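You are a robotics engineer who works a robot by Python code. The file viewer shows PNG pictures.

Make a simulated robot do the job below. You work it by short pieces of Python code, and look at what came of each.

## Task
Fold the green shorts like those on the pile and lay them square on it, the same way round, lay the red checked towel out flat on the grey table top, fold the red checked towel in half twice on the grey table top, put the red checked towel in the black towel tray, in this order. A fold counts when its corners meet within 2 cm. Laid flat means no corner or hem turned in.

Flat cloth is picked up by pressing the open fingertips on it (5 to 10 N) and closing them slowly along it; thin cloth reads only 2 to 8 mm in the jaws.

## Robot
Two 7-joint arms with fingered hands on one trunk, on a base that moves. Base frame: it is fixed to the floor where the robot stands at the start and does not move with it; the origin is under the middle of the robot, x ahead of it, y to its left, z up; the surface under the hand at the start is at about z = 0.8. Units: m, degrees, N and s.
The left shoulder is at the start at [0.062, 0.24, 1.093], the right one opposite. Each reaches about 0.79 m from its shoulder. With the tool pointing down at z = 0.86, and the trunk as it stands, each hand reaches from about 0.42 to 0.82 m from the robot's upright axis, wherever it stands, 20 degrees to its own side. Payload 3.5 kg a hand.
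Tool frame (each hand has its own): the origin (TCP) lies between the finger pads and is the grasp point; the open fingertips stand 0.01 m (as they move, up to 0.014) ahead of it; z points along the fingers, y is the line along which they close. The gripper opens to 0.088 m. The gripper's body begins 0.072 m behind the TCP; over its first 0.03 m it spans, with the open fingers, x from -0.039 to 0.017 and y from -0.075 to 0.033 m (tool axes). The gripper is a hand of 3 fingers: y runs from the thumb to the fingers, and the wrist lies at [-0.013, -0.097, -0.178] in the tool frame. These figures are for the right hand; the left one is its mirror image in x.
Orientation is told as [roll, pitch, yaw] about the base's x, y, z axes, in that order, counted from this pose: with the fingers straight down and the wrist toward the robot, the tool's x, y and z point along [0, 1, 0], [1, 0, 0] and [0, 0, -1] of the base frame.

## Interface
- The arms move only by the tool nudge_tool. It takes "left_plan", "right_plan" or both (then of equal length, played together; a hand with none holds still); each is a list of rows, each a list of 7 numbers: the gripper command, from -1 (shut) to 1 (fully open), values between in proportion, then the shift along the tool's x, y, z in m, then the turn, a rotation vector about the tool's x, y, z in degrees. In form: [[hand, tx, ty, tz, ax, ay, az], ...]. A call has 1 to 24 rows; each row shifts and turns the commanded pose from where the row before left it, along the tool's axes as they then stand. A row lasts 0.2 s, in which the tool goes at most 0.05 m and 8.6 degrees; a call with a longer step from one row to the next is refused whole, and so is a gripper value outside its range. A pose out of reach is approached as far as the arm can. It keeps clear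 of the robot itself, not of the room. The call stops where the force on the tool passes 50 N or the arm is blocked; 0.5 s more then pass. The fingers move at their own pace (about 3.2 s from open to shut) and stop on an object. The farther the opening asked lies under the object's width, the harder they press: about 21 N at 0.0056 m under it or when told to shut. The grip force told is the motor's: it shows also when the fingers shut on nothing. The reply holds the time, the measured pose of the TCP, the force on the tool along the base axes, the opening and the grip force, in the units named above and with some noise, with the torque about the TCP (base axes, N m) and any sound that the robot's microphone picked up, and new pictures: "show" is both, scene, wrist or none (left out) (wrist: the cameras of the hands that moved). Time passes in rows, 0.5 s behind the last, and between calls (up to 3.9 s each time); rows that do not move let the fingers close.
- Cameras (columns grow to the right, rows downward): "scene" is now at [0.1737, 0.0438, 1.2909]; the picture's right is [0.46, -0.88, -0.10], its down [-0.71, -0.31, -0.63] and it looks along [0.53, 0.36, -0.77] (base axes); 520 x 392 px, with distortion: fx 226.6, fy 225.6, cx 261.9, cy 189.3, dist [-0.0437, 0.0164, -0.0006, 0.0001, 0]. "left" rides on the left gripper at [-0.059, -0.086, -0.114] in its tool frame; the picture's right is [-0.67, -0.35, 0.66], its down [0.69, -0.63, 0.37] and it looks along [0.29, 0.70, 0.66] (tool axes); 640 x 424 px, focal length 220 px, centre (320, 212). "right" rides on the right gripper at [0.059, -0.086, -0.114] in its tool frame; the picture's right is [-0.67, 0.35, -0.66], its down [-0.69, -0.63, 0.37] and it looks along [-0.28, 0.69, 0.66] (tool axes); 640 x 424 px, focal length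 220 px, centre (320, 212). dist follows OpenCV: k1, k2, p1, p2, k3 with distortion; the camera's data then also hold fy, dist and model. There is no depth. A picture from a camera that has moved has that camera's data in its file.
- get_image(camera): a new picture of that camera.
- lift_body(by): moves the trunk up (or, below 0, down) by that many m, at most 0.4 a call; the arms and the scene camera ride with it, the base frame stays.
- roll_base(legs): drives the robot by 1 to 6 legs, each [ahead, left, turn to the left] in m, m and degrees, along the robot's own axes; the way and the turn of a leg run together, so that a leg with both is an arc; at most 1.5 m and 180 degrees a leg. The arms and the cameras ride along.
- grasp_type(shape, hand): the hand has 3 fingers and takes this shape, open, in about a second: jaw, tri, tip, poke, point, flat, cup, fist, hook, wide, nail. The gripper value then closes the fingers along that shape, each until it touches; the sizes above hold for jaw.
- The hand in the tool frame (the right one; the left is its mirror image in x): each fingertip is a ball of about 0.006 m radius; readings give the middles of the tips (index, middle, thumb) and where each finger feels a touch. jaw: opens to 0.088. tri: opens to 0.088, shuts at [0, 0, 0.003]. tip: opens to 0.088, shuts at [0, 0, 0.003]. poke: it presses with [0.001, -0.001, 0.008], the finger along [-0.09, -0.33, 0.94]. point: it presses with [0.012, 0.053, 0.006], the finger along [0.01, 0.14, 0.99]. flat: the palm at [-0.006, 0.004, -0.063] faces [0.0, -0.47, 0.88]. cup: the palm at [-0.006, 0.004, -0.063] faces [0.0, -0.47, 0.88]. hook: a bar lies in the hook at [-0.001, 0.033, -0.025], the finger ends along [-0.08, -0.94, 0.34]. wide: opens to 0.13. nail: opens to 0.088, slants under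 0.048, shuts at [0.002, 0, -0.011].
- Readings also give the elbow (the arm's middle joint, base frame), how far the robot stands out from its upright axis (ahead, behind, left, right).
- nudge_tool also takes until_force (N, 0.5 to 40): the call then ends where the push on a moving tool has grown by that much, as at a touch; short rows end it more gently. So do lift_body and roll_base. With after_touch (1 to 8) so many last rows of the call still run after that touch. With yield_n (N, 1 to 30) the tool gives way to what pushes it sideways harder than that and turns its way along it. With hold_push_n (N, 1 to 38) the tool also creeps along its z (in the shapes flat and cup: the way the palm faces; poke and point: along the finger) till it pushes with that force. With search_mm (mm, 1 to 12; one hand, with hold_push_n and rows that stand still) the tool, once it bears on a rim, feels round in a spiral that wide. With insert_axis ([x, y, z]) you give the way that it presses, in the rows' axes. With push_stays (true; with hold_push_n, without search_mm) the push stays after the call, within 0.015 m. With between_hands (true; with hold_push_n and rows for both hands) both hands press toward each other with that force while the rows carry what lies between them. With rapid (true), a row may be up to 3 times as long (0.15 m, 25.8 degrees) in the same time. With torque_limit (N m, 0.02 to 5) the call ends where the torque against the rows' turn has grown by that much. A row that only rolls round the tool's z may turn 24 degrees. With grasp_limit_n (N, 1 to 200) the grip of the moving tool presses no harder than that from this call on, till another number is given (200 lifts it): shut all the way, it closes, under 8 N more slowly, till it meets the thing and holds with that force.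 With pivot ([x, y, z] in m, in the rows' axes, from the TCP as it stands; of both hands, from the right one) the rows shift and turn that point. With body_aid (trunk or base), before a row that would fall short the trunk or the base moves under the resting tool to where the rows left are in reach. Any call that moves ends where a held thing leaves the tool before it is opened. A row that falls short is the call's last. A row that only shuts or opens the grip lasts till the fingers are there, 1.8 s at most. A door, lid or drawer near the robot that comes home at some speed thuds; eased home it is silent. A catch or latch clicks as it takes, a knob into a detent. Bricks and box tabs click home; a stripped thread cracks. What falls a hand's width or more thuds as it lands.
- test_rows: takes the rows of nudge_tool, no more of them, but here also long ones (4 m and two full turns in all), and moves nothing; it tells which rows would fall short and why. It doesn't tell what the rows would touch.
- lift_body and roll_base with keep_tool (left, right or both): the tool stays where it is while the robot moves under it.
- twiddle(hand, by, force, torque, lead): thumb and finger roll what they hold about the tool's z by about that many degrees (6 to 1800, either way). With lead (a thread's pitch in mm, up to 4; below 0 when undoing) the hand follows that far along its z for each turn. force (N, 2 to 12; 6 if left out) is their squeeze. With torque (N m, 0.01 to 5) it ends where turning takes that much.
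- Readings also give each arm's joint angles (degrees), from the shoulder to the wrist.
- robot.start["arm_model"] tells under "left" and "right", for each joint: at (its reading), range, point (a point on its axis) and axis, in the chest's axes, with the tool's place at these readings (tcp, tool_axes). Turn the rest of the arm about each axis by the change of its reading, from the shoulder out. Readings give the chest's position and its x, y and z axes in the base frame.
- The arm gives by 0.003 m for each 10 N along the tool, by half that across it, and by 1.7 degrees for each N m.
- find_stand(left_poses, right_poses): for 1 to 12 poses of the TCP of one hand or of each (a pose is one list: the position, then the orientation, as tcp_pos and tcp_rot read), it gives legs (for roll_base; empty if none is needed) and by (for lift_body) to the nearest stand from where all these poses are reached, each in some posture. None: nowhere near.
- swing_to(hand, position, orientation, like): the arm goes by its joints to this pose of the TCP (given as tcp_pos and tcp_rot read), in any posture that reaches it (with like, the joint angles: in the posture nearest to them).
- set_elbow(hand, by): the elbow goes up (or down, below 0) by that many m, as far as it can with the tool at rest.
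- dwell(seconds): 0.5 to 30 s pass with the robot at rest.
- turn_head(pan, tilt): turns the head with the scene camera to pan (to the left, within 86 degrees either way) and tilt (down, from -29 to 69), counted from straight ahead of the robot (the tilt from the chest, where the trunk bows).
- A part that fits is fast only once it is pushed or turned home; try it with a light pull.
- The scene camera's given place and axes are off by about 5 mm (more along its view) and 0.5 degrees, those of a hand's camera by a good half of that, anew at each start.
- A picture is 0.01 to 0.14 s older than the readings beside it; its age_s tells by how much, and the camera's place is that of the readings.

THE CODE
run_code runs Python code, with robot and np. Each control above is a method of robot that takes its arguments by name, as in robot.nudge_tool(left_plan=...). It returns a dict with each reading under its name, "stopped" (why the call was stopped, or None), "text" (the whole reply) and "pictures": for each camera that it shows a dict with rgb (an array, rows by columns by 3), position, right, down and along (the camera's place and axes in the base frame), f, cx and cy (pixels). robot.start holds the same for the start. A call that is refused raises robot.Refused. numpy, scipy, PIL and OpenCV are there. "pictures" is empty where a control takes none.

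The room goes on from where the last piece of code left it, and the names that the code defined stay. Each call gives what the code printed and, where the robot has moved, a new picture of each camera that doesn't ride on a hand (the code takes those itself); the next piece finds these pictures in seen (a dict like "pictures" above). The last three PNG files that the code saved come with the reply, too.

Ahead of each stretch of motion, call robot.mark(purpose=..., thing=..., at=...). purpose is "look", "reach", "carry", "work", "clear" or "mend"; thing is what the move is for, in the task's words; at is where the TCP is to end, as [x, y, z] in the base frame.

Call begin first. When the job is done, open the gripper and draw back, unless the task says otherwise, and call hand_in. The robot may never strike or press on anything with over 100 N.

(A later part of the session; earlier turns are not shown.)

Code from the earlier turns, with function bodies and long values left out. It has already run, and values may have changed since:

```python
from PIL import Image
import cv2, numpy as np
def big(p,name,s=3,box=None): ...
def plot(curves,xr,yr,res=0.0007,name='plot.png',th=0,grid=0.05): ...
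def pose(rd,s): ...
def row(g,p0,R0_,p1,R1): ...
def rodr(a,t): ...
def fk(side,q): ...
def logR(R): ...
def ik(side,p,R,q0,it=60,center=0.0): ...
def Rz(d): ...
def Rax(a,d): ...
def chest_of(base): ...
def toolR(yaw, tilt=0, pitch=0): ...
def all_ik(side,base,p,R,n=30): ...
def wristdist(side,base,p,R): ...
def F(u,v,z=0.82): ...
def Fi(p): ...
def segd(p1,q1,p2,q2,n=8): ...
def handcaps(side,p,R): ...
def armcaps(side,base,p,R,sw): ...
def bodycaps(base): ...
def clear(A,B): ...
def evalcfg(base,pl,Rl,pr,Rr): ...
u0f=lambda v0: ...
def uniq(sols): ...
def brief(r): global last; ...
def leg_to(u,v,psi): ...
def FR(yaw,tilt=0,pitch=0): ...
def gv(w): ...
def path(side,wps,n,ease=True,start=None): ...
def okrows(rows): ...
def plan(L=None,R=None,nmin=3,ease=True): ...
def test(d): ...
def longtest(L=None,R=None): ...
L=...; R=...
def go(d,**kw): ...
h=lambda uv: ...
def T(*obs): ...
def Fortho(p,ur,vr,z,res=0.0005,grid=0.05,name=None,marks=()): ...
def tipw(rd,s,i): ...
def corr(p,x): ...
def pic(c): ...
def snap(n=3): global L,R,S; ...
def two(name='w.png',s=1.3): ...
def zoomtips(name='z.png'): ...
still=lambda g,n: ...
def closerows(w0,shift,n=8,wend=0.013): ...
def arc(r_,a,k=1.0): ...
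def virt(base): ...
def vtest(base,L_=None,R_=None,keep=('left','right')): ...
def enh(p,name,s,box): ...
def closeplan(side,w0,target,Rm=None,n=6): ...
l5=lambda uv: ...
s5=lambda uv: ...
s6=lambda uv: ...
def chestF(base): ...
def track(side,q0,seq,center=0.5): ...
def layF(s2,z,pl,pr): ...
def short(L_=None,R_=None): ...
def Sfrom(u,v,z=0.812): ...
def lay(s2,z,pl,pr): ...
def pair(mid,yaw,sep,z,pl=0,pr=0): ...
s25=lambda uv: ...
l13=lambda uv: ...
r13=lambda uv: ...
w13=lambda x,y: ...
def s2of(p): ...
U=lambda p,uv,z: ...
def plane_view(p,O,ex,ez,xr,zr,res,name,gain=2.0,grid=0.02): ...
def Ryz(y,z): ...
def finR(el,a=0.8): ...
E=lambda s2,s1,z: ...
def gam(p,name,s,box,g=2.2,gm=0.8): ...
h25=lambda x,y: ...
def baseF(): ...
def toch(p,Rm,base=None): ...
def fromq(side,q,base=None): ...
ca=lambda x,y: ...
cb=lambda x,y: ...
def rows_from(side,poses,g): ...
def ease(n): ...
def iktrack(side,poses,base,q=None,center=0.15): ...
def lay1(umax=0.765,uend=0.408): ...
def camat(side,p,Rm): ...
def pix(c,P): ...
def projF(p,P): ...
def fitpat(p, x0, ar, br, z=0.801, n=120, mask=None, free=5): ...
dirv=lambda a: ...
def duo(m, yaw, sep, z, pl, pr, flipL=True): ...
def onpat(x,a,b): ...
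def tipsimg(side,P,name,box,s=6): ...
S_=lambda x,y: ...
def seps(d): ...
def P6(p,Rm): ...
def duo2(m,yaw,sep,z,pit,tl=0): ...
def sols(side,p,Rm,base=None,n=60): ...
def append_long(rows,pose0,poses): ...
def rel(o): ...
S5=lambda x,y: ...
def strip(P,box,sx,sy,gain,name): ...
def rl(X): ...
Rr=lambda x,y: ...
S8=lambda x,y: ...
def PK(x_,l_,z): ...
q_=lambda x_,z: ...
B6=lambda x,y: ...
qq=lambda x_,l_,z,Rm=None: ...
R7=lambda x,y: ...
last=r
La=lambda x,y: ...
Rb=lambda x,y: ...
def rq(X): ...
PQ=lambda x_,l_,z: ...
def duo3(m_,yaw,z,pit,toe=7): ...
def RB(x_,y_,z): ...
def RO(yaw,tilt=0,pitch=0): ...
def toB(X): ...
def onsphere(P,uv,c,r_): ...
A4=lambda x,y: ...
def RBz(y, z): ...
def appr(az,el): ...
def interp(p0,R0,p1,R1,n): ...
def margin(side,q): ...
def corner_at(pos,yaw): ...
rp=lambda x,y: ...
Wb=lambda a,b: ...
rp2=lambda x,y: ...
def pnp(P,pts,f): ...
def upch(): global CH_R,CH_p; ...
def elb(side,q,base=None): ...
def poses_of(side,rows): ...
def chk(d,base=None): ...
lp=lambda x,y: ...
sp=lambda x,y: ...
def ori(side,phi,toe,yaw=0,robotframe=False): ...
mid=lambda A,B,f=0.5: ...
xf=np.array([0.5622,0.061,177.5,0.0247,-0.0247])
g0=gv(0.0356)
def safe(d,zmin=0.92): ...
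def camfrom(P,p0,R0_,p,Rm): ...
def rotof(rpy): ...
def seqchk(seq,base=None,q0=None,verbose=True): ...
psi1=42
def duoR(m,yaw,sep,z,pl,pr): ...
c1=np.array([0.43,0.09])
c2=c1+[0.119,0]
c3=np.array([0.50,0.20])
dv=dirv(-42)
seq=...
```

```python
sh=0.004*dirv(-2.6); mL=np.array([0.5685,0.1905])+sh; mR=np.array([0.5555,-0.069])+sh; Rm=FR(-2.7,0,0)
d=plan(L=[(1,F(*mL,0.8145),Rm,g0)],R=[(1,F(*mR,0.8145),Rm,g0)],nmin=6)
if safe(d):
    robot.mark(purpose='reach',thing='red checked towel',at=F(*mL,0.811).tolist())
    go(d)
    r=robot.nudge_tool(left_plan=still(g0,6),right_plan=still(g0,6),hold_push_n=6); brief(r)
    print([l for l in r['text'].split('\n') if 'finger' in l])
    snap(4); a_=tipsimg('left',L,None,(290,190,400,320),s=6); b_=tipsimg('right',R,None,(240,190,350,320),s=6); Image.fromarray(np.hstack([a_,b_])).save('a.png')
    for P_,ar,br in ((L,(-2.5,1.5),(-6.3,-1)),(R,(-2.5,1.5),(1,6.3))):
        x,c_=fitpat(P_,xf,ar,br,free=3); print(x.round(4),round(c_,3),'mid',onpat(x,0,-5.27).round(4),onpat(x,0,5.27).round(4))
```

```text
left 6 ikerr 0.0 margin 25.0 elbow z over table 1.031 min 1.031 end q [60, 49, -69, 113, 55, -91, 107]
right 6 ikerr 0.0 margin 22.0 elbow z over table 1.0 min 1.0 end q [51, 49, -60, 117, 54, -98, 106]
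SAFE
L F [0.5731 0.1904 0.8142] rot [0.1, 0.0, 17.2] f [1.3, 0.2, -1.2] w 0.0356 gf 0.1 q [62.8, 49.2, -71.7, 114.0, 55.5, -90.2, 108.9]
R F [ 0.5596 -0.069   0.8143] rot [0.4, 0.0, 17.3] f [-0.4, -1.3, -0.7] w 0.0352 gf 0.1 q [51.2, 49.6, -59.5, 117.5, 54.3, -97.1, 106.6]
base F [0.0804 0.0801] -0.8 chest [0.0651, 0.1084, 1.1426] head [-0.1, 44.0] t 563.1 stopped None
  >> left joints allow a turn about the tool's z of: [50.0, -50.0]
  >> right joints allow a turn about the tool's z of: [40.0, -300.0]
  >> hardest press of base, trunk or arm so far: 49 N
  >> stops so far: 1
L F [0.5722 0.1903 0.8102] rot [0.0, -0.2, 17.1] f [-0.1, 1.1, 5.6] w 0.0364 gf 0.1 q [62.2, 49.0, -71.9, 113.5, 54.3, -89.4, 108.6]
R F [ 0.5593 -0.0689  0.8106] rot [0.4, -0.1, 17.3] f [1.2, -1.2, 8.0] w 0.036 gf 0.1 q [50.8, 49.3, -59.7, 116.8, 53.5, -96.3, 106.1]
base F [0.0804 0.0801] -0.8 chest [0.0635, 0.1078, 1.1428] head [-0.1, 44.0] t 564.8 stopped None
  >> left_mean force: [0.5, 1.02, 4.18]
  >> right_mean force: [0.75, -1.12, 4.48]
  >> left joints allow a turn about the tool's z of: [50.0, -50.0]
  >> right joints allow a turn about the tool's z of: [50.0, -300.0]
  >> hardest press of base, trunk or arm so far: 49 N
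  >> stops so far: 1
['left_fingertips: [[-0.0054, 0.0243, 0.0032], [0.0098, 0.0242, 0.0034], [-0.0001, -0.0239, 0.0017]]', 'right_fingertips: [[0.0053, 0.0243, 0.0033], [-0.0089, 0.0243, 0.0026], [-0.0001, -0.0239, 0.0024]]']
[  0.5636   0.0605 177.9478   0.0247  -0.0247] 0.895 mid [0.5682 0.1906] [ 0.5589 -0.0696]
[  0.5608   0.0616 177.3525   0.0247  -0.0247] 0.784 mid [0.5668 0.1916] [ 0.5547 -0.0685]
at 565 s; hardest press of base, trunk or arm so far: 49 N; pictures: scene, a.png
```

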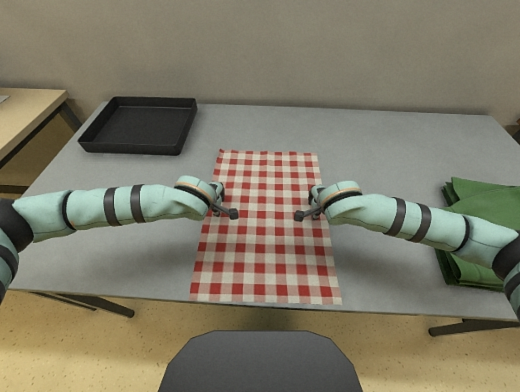

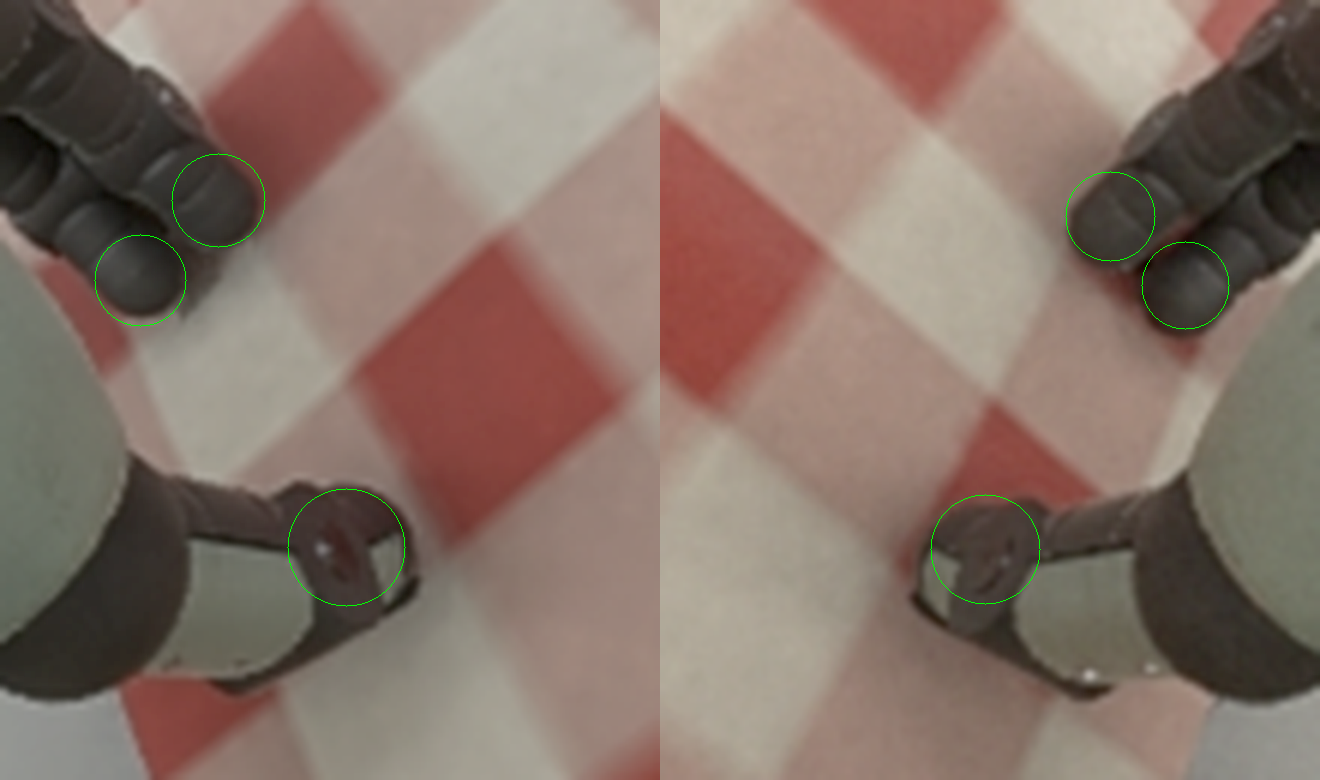

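```python
robot.mark(purpose='work',thing='red checked towel',at=list(last['left_tcp_pos']))
cr=closerows(0.0356,0,6)
r=robot.nudge_tool(left_plan=cr,right_plan=cr,hold_push_n=6); brief(r); print([l for l in r['text'].split('\n') if 'finger' in l])
snap(4); a_=tipsimg('left',L,None,(290,170,420,320),s=5); b_=tipsimg('right',R,None,(220,170,350,320),s=5); Image.fromarray(np.hstack([a_,b_])).save('a.png'); big(S,'s.png',4,(130,110,400,320))
for P_,ar,br in ((S,(3,9),(-6,6)),(S,(-9,-4),(-4,4))):
    x,c_=fitpat(P_,xf+np.array([0.015*np.sign(ar[0]),0,0,0,0]),ar,br,free=3); print(x.round(4),round(c_,3),'mid',onpat(x,0,-5.27).round(4),onpat(x,0,5.27).round(4))
```

```text
L F [0.5723 0.1902 0.8114] rot [0.0, -0.2, 17.1] f [-0.1, 4.8, 5.5] w 0.0 gf 20.9 q [62.3, 49.0, -71.7, 113.5, 54.6, -89.6, 108.6]
R F [ 0.5591 -0.0685  0.8116] rot [0.4, -0.2, 17.3] f [-0.6, -0.8, 8.0] w 0.0 gf 21.1 q [50.8, 49.2, -59.6, 116.9, 53.5, -96.6, 106.3]
base F [0.0804 0.0801] -0.8 chest [0.0633, 0.1077, 1.1428] head [-0.1, 44.0] t 570.2 stopped None
  >> left_mean force: [-1.02, 3.46, 6.09]
  >> right_mean force: [0.36, -0.56, 6.11]
  >> left joints allow a turn about the tool's z of: [50.0, -50.0]
  >> right joints allow a turn about the tool's z of: [50.0, -300.0]
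  >> hardest press of base, trunk or arm so far: 49 N
  >> stops so far: 1
['left_fingertips: [[-0.005, 0.0045, 0.0041], [0.0063, 0.0013, 0.0027], [-0.0005, -0.0051, 0.0028]]', 'right_fingertips: [[0.0061, 0.0028, 0.0038], [-0.0078, 0.0017, 0.0039], [-0.0005, -0.0067, 0.0037]]']
[  0.5779   0.064  181.7812   0.0247  -0.0247] 0.944 mid [0.5739 0.1941] [ 0.582  -0.0661]
[  0.4884   0.0679 175.2772   0.0247  -0.0247] 0.905 mid [0.4991 0.1976] [ 0.4777 -0.0619]
at 570 s; hardest press of base, trunk or arm so far: 49 N; pictures: scene, a.png, s.png
```

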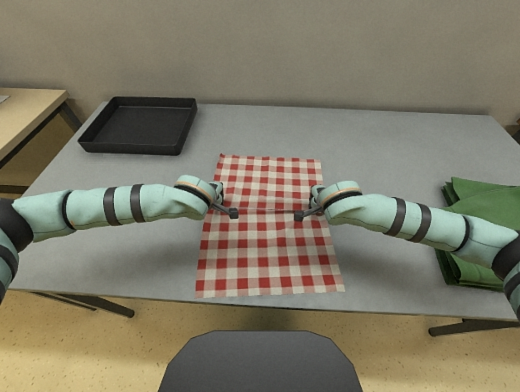

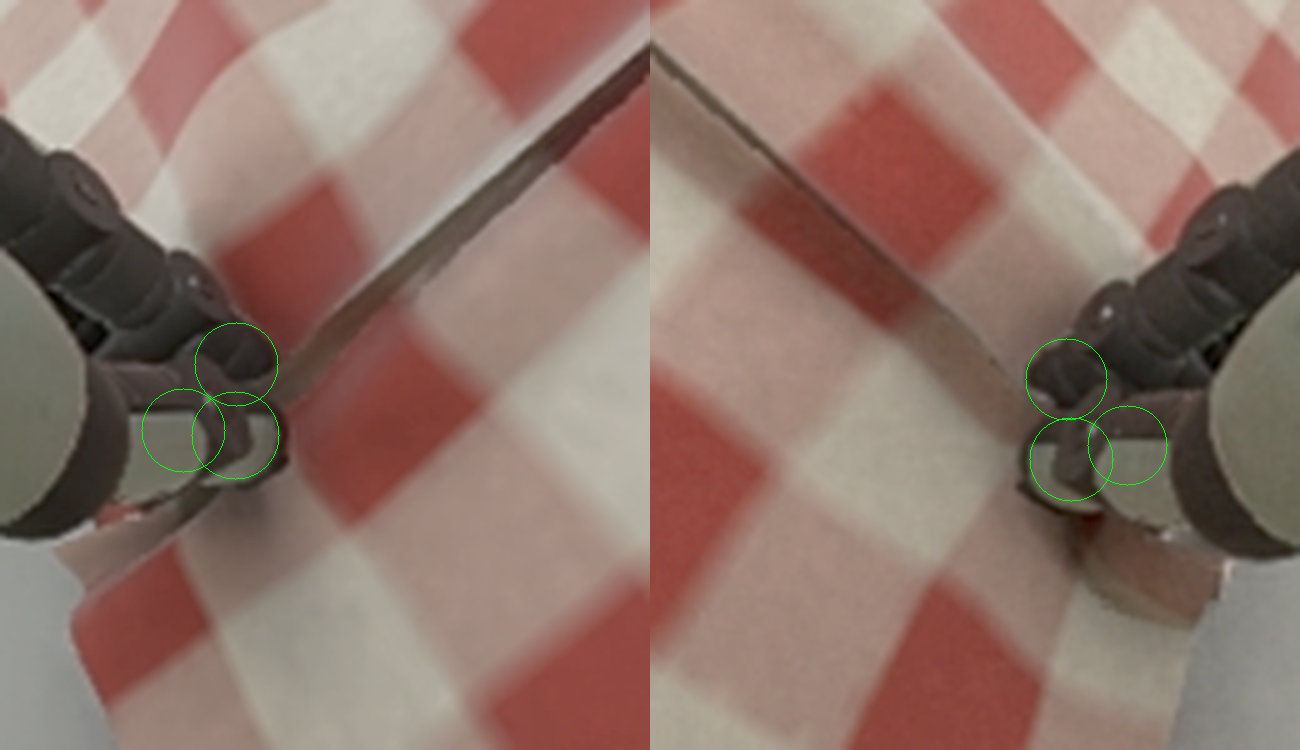

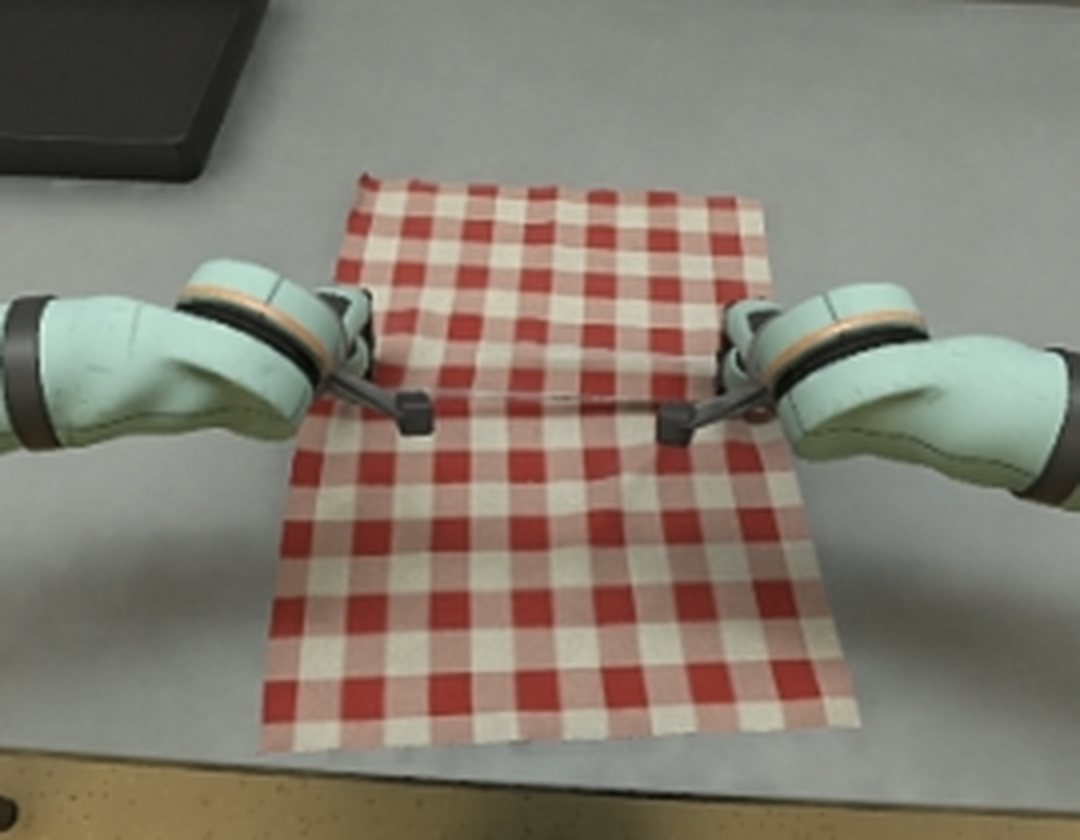

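```python
pL,RL=pose(last,'left'); pR,RR=pose(last,'right')
d=plan(L=[(1,pL+[0,0,0.032],RL,-1)],R=[(1,pR+[0,0,0.032],RR,-1)],nmin=5)
robot.mark(purpose='work',thing='red checked towel',at=F(0.60,0.20,1.05).tolist())
go(d)
snap(5); a_=tipsimg('left',L,None,(250,130,450,370),s=3); b_=tipsimg('right',R,None,(190,130,390,370),s=3); Image.fromarray(np.hstack([a_,b_])).save('a.png'); big(S,'s.png',4,(130,110,400,320))
Fortho(S,(0.30,0.85),(-0.15,0.27),0.801,res=0.0005,grid=0.05,name='o.png');
```

```text
L F [0.5732 0.1905 0.8395] rot [0.1, 0.0, 17.1] f [0.5, 2.6, -1.4] w 0.0 gf 20.8 q [64.7, 50.6, -69.7, 116.4, 59.8, -93.2, 109.4]
R F [ 0.5592 -0.0691  0.8402] rot [0.4, -0.1, 17.3] f [-0.2, 0.3, -2.0] w 0.0 gf 21.1 q [52.9, 50.7, -57.3, 120.1, 59.3, -101.2, 107.8]
base F [0.0804 0.0801] -0.8 chest [0.0651, 0.1084, 1.1426] head [-0.1, 44.0] t 572.3 stopped None
  >> left joints allow a turn about the tool's z of: [300.0, -40.0]
  >> right joints allow a turn about the tool's z of: [40.0, -310.0]
  >> hardest press of base, trunk or arm so far: 49 N
  >> stops so far: 1
at 572 s; hardest press of base, trunk or arm so far: 49 N; pictures: scene, a.png, s.png, o.png
```

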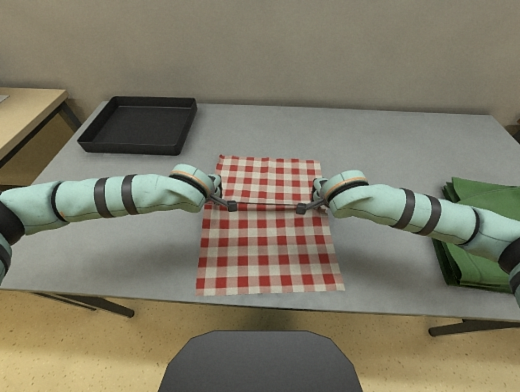

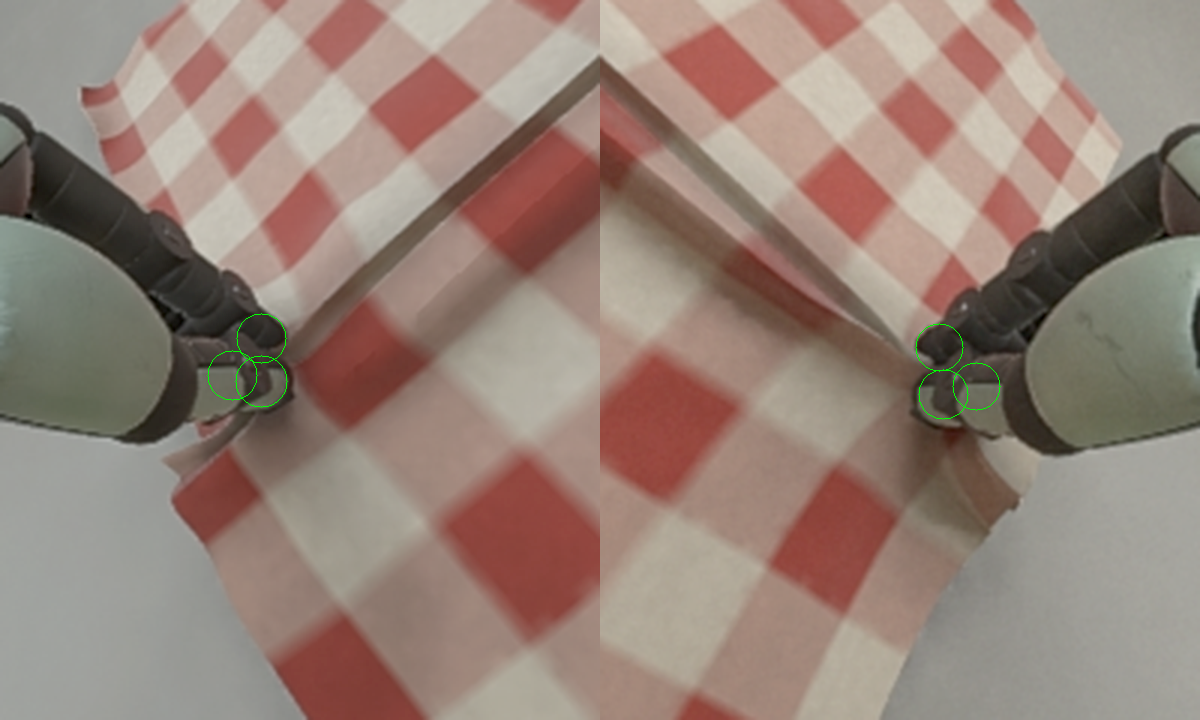

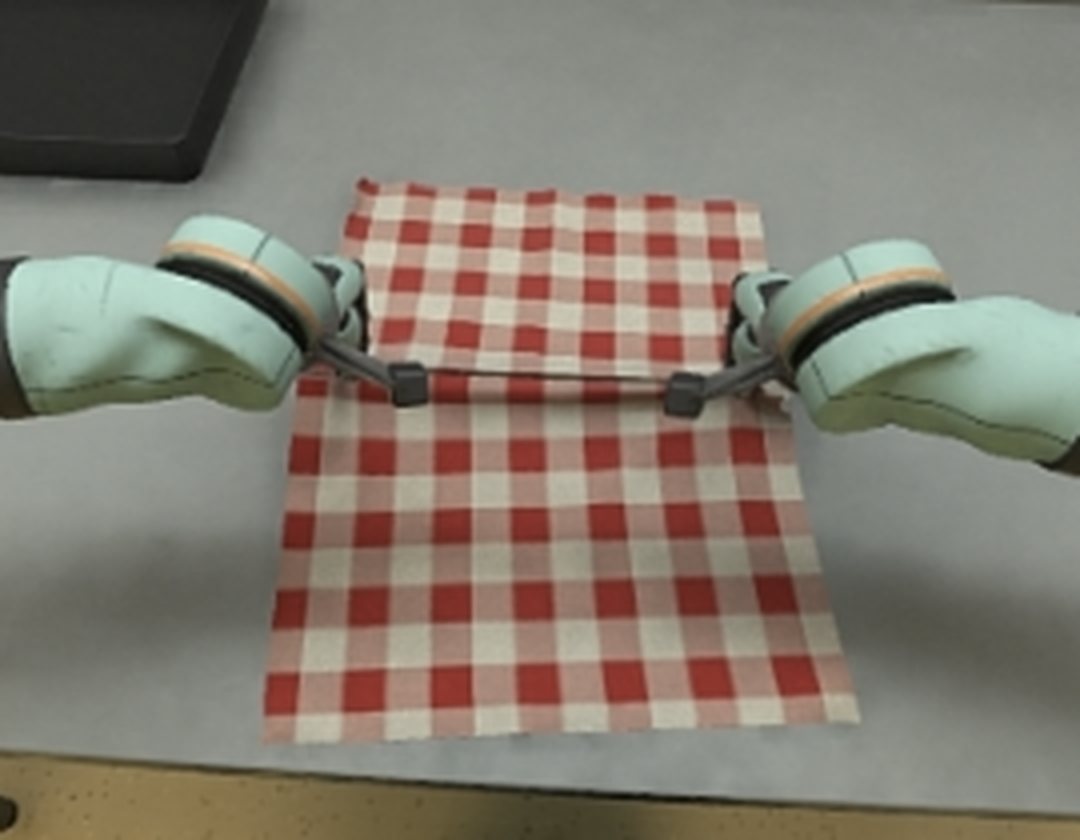

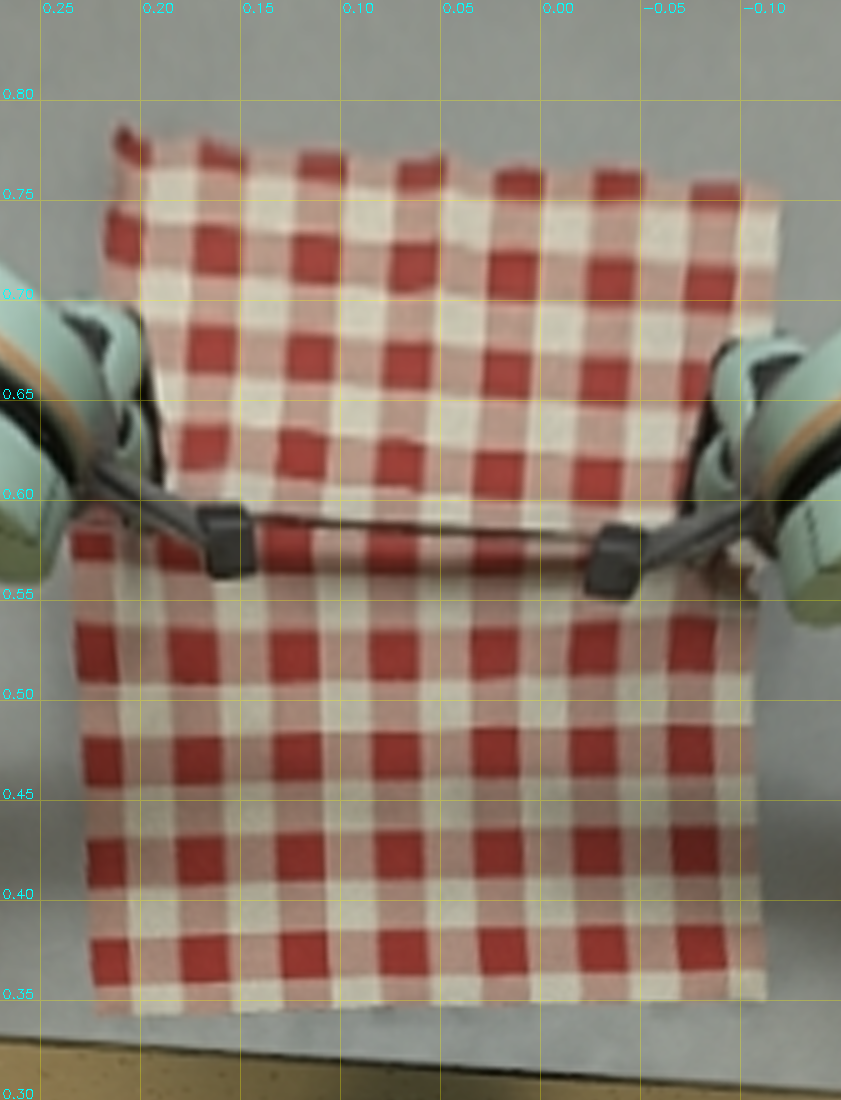

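```python
robot.mark(purpose='mend',thing='red checked towel',at=F(0.565,0.19,0.811).tolist())
d=plan(L=[(1,F(0.5655,0.1905,0.834),FR(-2.7,0,2.5),gv(0.03))],nmin=3); d['left_plan']+=still(gv(0.03),1)
go(d)
snap(5); a_=tipsimg('left',L,'a.png',(250,130,450,370),s=5); gam(R,'b.png',2,(0,0,640,424),g=1.5); big(S,'s.png',8,(170,140,300,260))
```

```text
L F [0.565  0.1903 0.8338] rot [-0.2, -2.6, 17.2] f [1.0, 3.3, -1.3] w 0.0296 gf 0.0 q [62.5, 50.7, -70.4, 118.9, 54.9, -93.9, 112.1]
R F [ 0.5591 -0.0692  0.84  ] rot [0.4, 0.0, 17.3] f [-0.1, 0.1, -2.0] w 0.0 gf 20.7 q [52.9, 50.7, -57.3, 120.1, 59.3, -101.2, 107.8]
base F [0.0804 0.0801] -0.8 chest [0.0652, 0.1084, 1.1426] head [-0.1, 44.0] t 573.3 stopped None
  >> left joints allow a turn about the tool's z of: [60.0, -40.0]
  >> hardest press of base, trunk or arm so far: 49 N
  >> stops so far: 1
at 573 s; hardest press of base, trunk or arm so far: 49 N; pictures: scene, a.png, b.png, s.png
```

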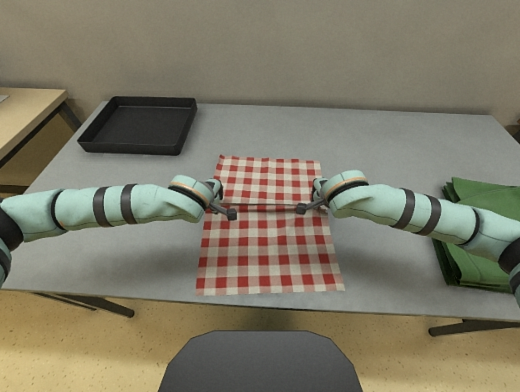

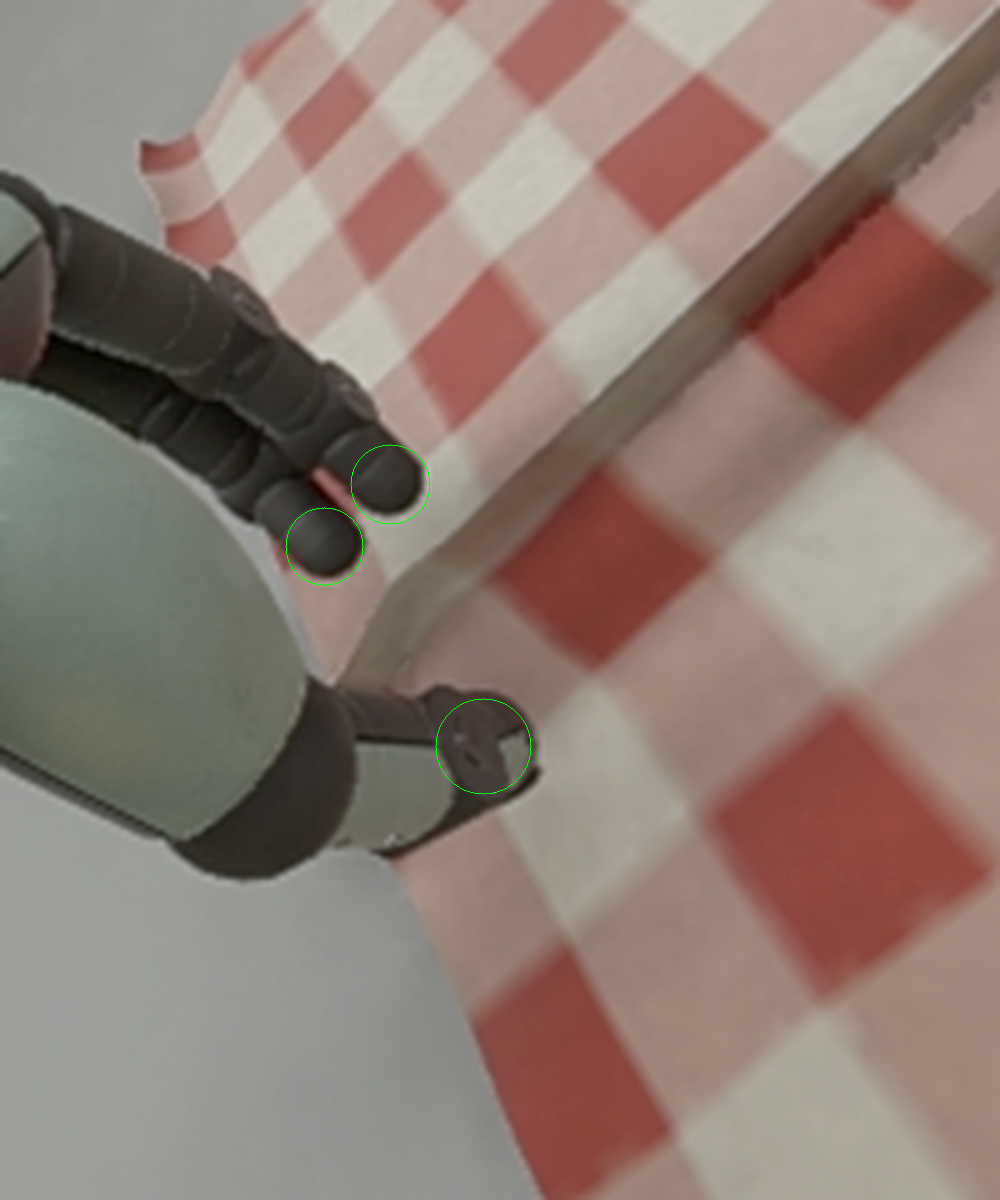

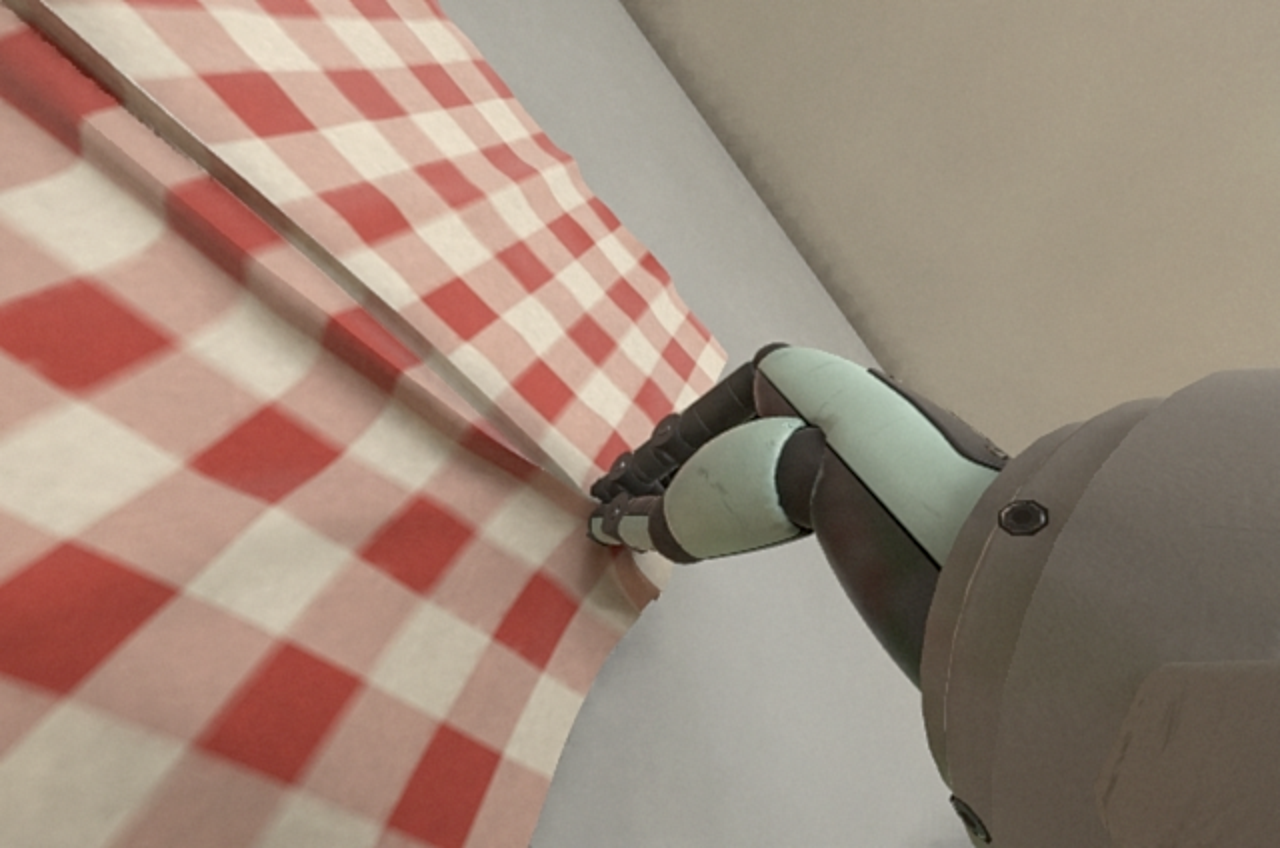

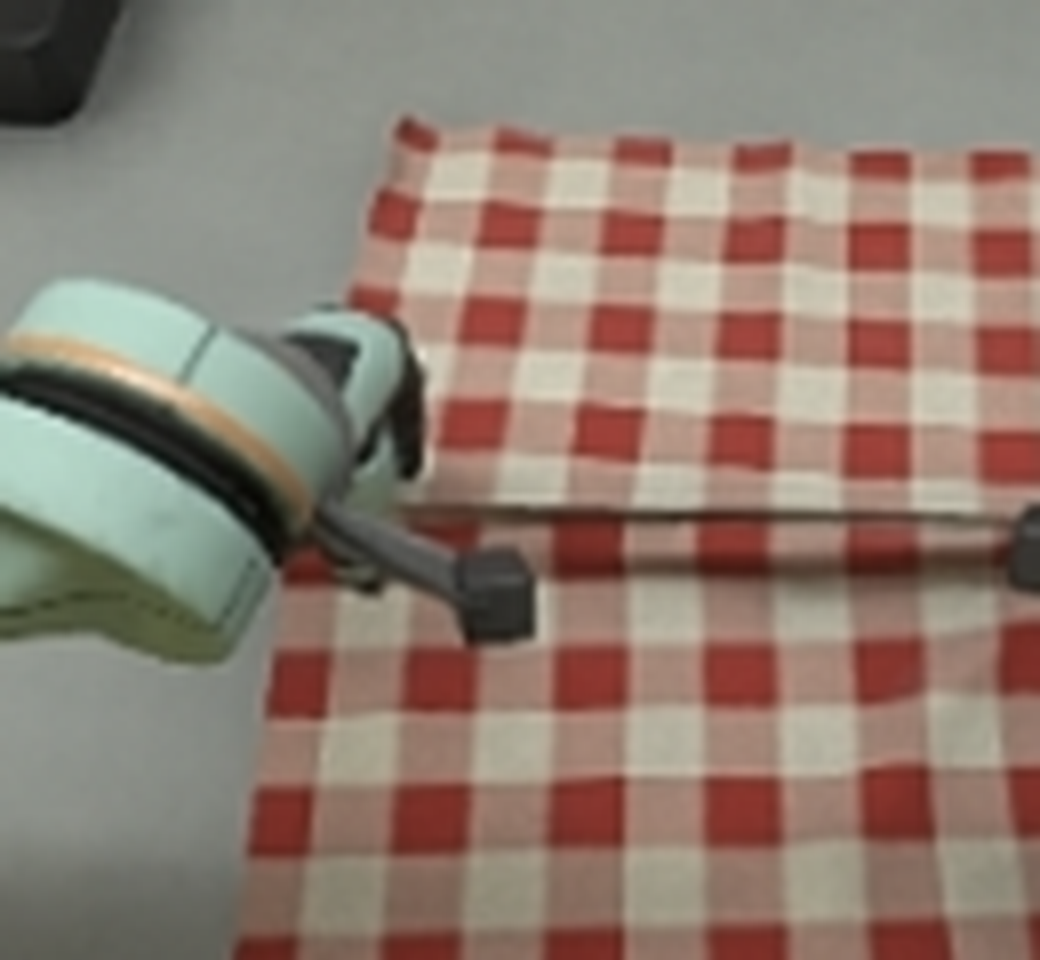

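```python
lp=lambda x,y:(250+x/5-0.5,130+y/5-0.5); sp=lambda x,y:(170+x/8-0.5,140+y/8-0.5)
for nm,a,b in [('-1,-5',(458,432),(440,448)),('-1,-4',(548,335),(503,448)),('-2,-4',(495,262),(510,398)),('-2,-5',(410,355),(447,398)),('-3,-4',(448,212),(520,346)),('-4,-4',(412,148),(528,298)),('2,-5',(700,820),(408,648)),('2,-4',(845,700),(478,648)),('3,-5',(825,1002),(400,714)),('1,-3',(858,425),(553,576)),('0,-3',(745,325),(556,522)),('0,-4',(608,468),(482,522))]:
    print(nm,*T((L,lp(*a)),(S,sp(*b))))
for t_ in last['left_fingertips']: print(Fi(pose(last,'left')[0]+pose(last,'left')[1]@np.array(t_)).round(4))
```

```text
-1,-5 [0.6185 0.181  0.7955] [0.0003, 0.0003]
-1,-4 [0.6163 0.1565 0.7984] [0.0006, 0.0006]
-2,-4 [0.6356 0.1544 0.8031] [0.0009, 0.0009]
-2,-5 [0.6378 0.1789 0.8008] [0.0002, 0.0002]
-3,-4 [0.6662 0.1543 0.7961] [0.0002, 0.0002]
-4,-4 [0.6859 0.151  0.8011] [0.0007, 0.0007]
2,-5 [0.5322 0.1834 0.8   ] [0.0001, 0.0001]
2,-4 [0.5314 0.159  0.8013] [0.0006, 0.0006]
3,-5 [0.5078 0.1837 0.799 ] [0.0003, 0.0003]
1,-3 [0.5456 0.1333 0.8234] [0.0005, 0.0005]
0,-3 [0.5681 0.1333 0.8221] [0.0004, 0.0004]
0,-4 [0.5787 0.1614 0.8066] [0.0003, 0.0003]
[0.5855 0.1842 0.8314]
[0.5861 0.1986 0.8317]
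[0.5431 0.1917 0.8301]
at 573 s; hardest press of base, trunk or arm so far: 49 N; pictures: none, as the robot has not moved
```

```python
w1=0.0555; g1=gv(w1); Rm=FR(-1.5,0,2.5)
d=plan(L=[(0.5,F(0.5652,0.191,0.834),Rm,g1),(1,F(0.5652,0.191,0.8155),Rm,g1)],nmin=7)
if safe(d):
    go(d)
    r=robot.nudge_tool(left_plan=still(g1,5),hold_push_n=8); brief(r)
    for t_ in last['left_fingertips']: print(t_,Fi(pose(last,'left')[0]+pose(last,'left')[1]@np.array(t_)).round(4))
    snap(5); tipsimg('left',L,'a.png',(250,130,450,370),s=5); Fortho(S,(0.30,0.85),(-0.15,0.27),0.801,res=0.0005,grid=0.05,name='o.png')
```

```text
left 7 ikerr 0.0 margin 26.0 elbow z over table 1.018 min 1.018 end q [57, 48, -67, 116, 51, -94, 110]
SAFE
L F [0.566  0.1909 0.8151] rot [0.2, -2.5, 18.4] f [0.6, 1.2, 0.8] w 0.0538 gf 0.0 q [60.8, 49.1, -71.3, 116.6, 52.3, -93.6, 112.8]
R F [ 0.5591 -0.069   0.84  ] rot [0.4, -0.1, 17.3] f [-0.1, 0.1, -2.0] w 0.0 gf 21.2 q [52.9, 50.7, -57.3, 120.1, 59.3, -101.2, 107.8]
base F [0.0804 0.0801] -0.8 chest [0.0651, 0.1084, 1.1426] head [-0.1, 44.0] t 575.0 stopped None
  >> left joints allow a turn about the tool's z of: [60.0, -40.0]
  >> hardest press of base, trunk or arm so far: 49 N
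  >> stops so far: 1
L F [0.5661 0.191  0.8109] rot [0.0, -2.1, 18.5] f [0.9, 1.3, 8.7] w 0.0536 gf 0.1 q [60.5, 48.9, -71.4, 115.8, 51.9, -92.7, 112.3]
R F [ 0.5588 -0.0693  0.8399] rot [0.4, -0.1, 17.3] f [-0.1, 0.0, -2.0] w 0.0 gf 21.0 q [52.9, 50.7, -57.4, 119.9, 59.2, -101.1, 107.7]
base F [0.0804 0.0801] -0.8 chest [0.0643, 0.1076, 1.1427] head [-0.1, 44.0] t 576.2 stopped None
  >> left_mean force: [0.84, 1.65, 4.3]
  >> right_mean force: [-0.14, 0.07, -1.98]
  >> left joints allow a turn about the tool's z of: [60.0, -50.0]
  >> hardest press of base, trunk or arm so far: 49 N
  >> stops so far: 1
[-0.0051, 0.034, 0.0032] [0.6001 0.1851 0.8089]
[0.0094, 0.0335, 0.0027] [0.5999 0.1996 0.8094]
[0.0004, -0.034, 0.0027] [0.5323 0.1922 0.807 ]
at 576 s; hardest press of base, trunk or arm so far: 49 N; pictures: scene, a.png, o.png
```

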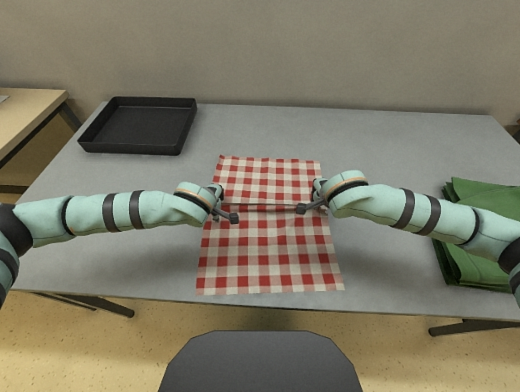

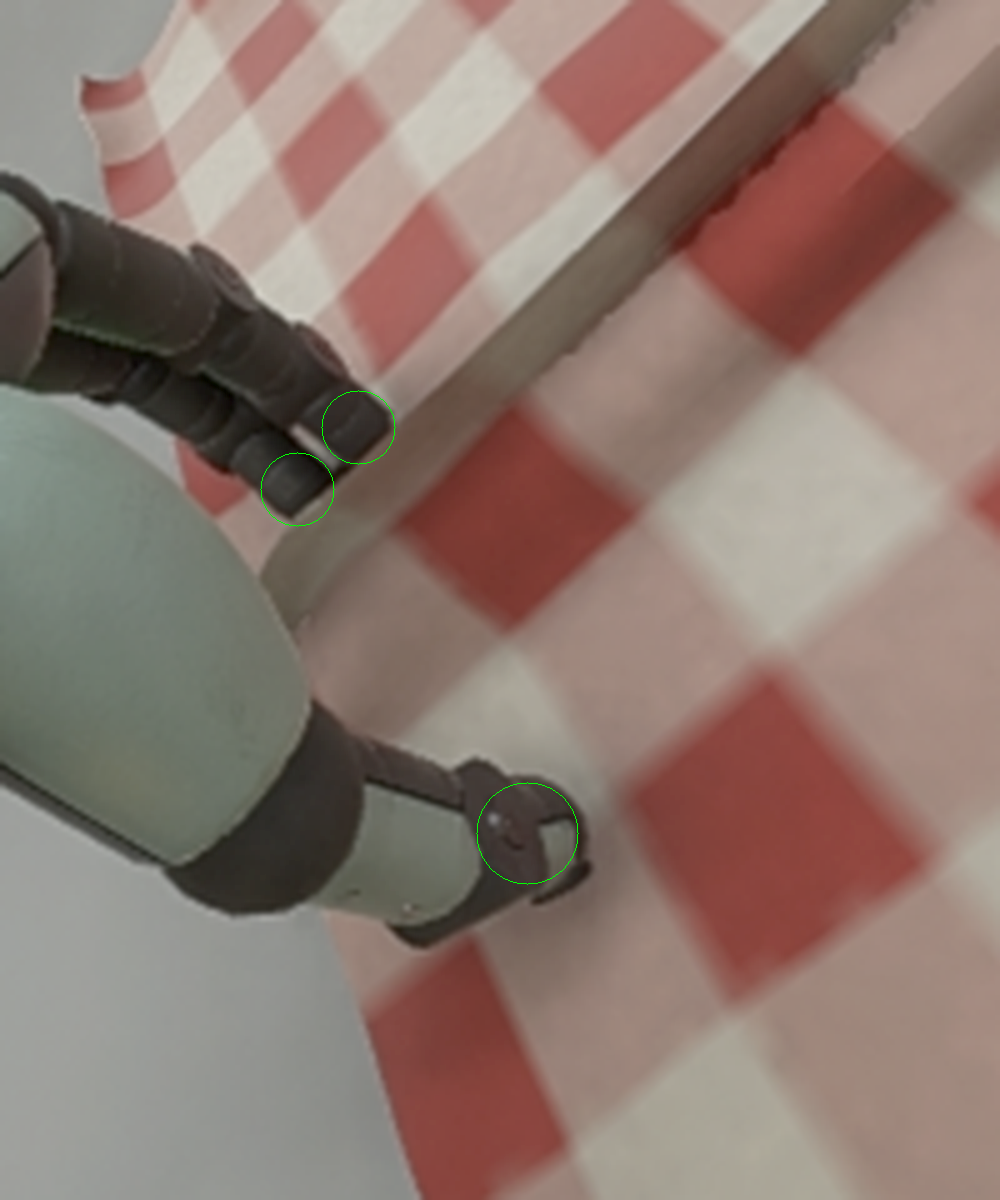

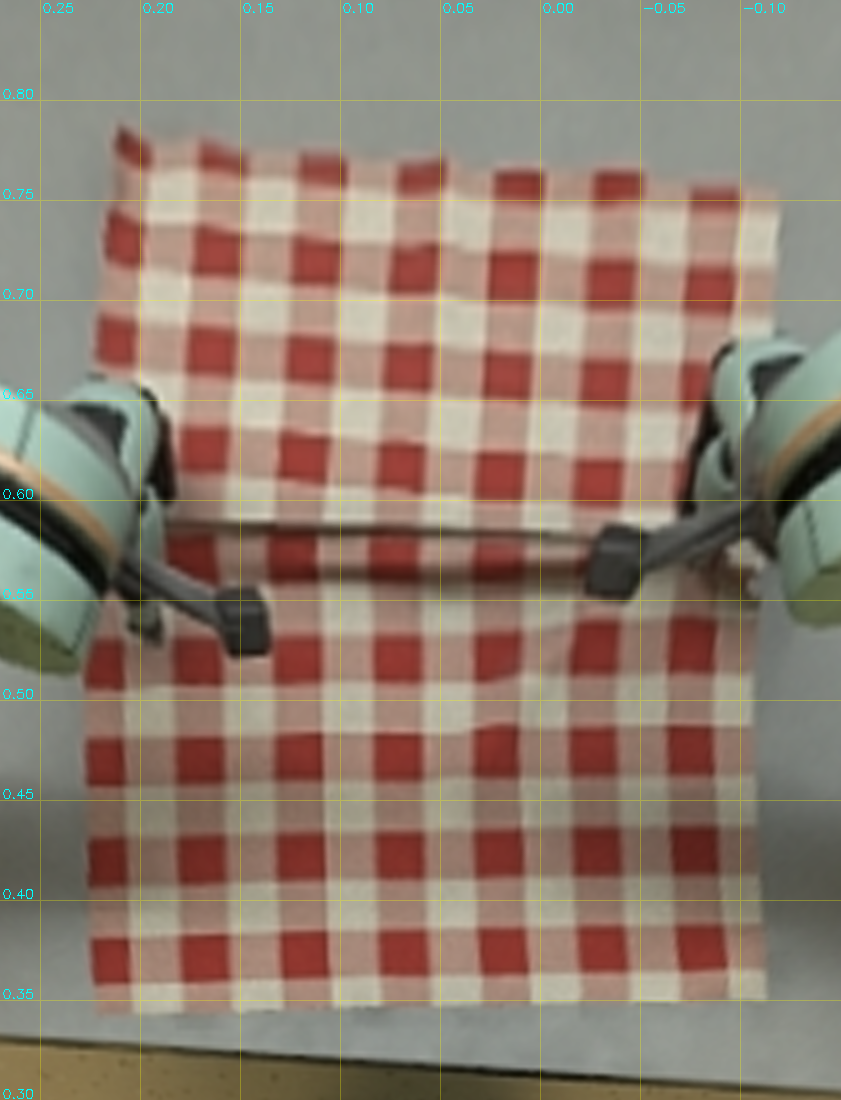

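```python
cr=closerows(0.054,1,9)
r=robot.nudge_tool(left_plan=cr,hold_push_n=8); brief(r); print(last['left_fingertips'])
snap(4); tipsimg('left',L,'a.png',(250,130,450,370),s=4); Fortho(S,(0.30,0.85),(-0.15,0.27),0.801,res=0.0005,grid=0.05,name='o.png');
```

```text
L F [0.5922 0.1896 0.811 ] rot [0.1, -2.5, 18.4] f [-2.8, 2.7, 6.8] w 0.0 gf 21.3 q [61.9, 47.5, -70.6, 110.5, 51.8, -88.9, 108.2]
R F [ 0.5592 -0.0693  0.84  ] rot [0.4, -0.1, 17.3] f [-0.6, 0.6, -2.2] w 0.0 gf 21.3 q [52.9, 50.7, -57.3, 120.0, 59.3, -101.1, 107.7]
base F [0.0804 0.0801] -0.8 chest [0.0648, 0.1078, 1.1426] head [-0.1, 44.0] t 579.3 stopped None
  >> left_mean force: [-2.47, 2.51, 8.22]
  >> right_mean force: [-0.52, 0.54, -2.23]
  >> left joints allow a turn about the tool's z of: [50.0, -50.0]
  >> hardest press of base, trunk or arm so far: 49 N
  >> stops so far: 1
[[-0.005, 0.0002, 0.003], [0.0086, -0.0002, 0.0027], [-0.0005, -0.0129, 0.0031]]
at 580 s; hardest press of base, trunk or arm so far: 49 N; pictures: scene, a.png, o.png
```

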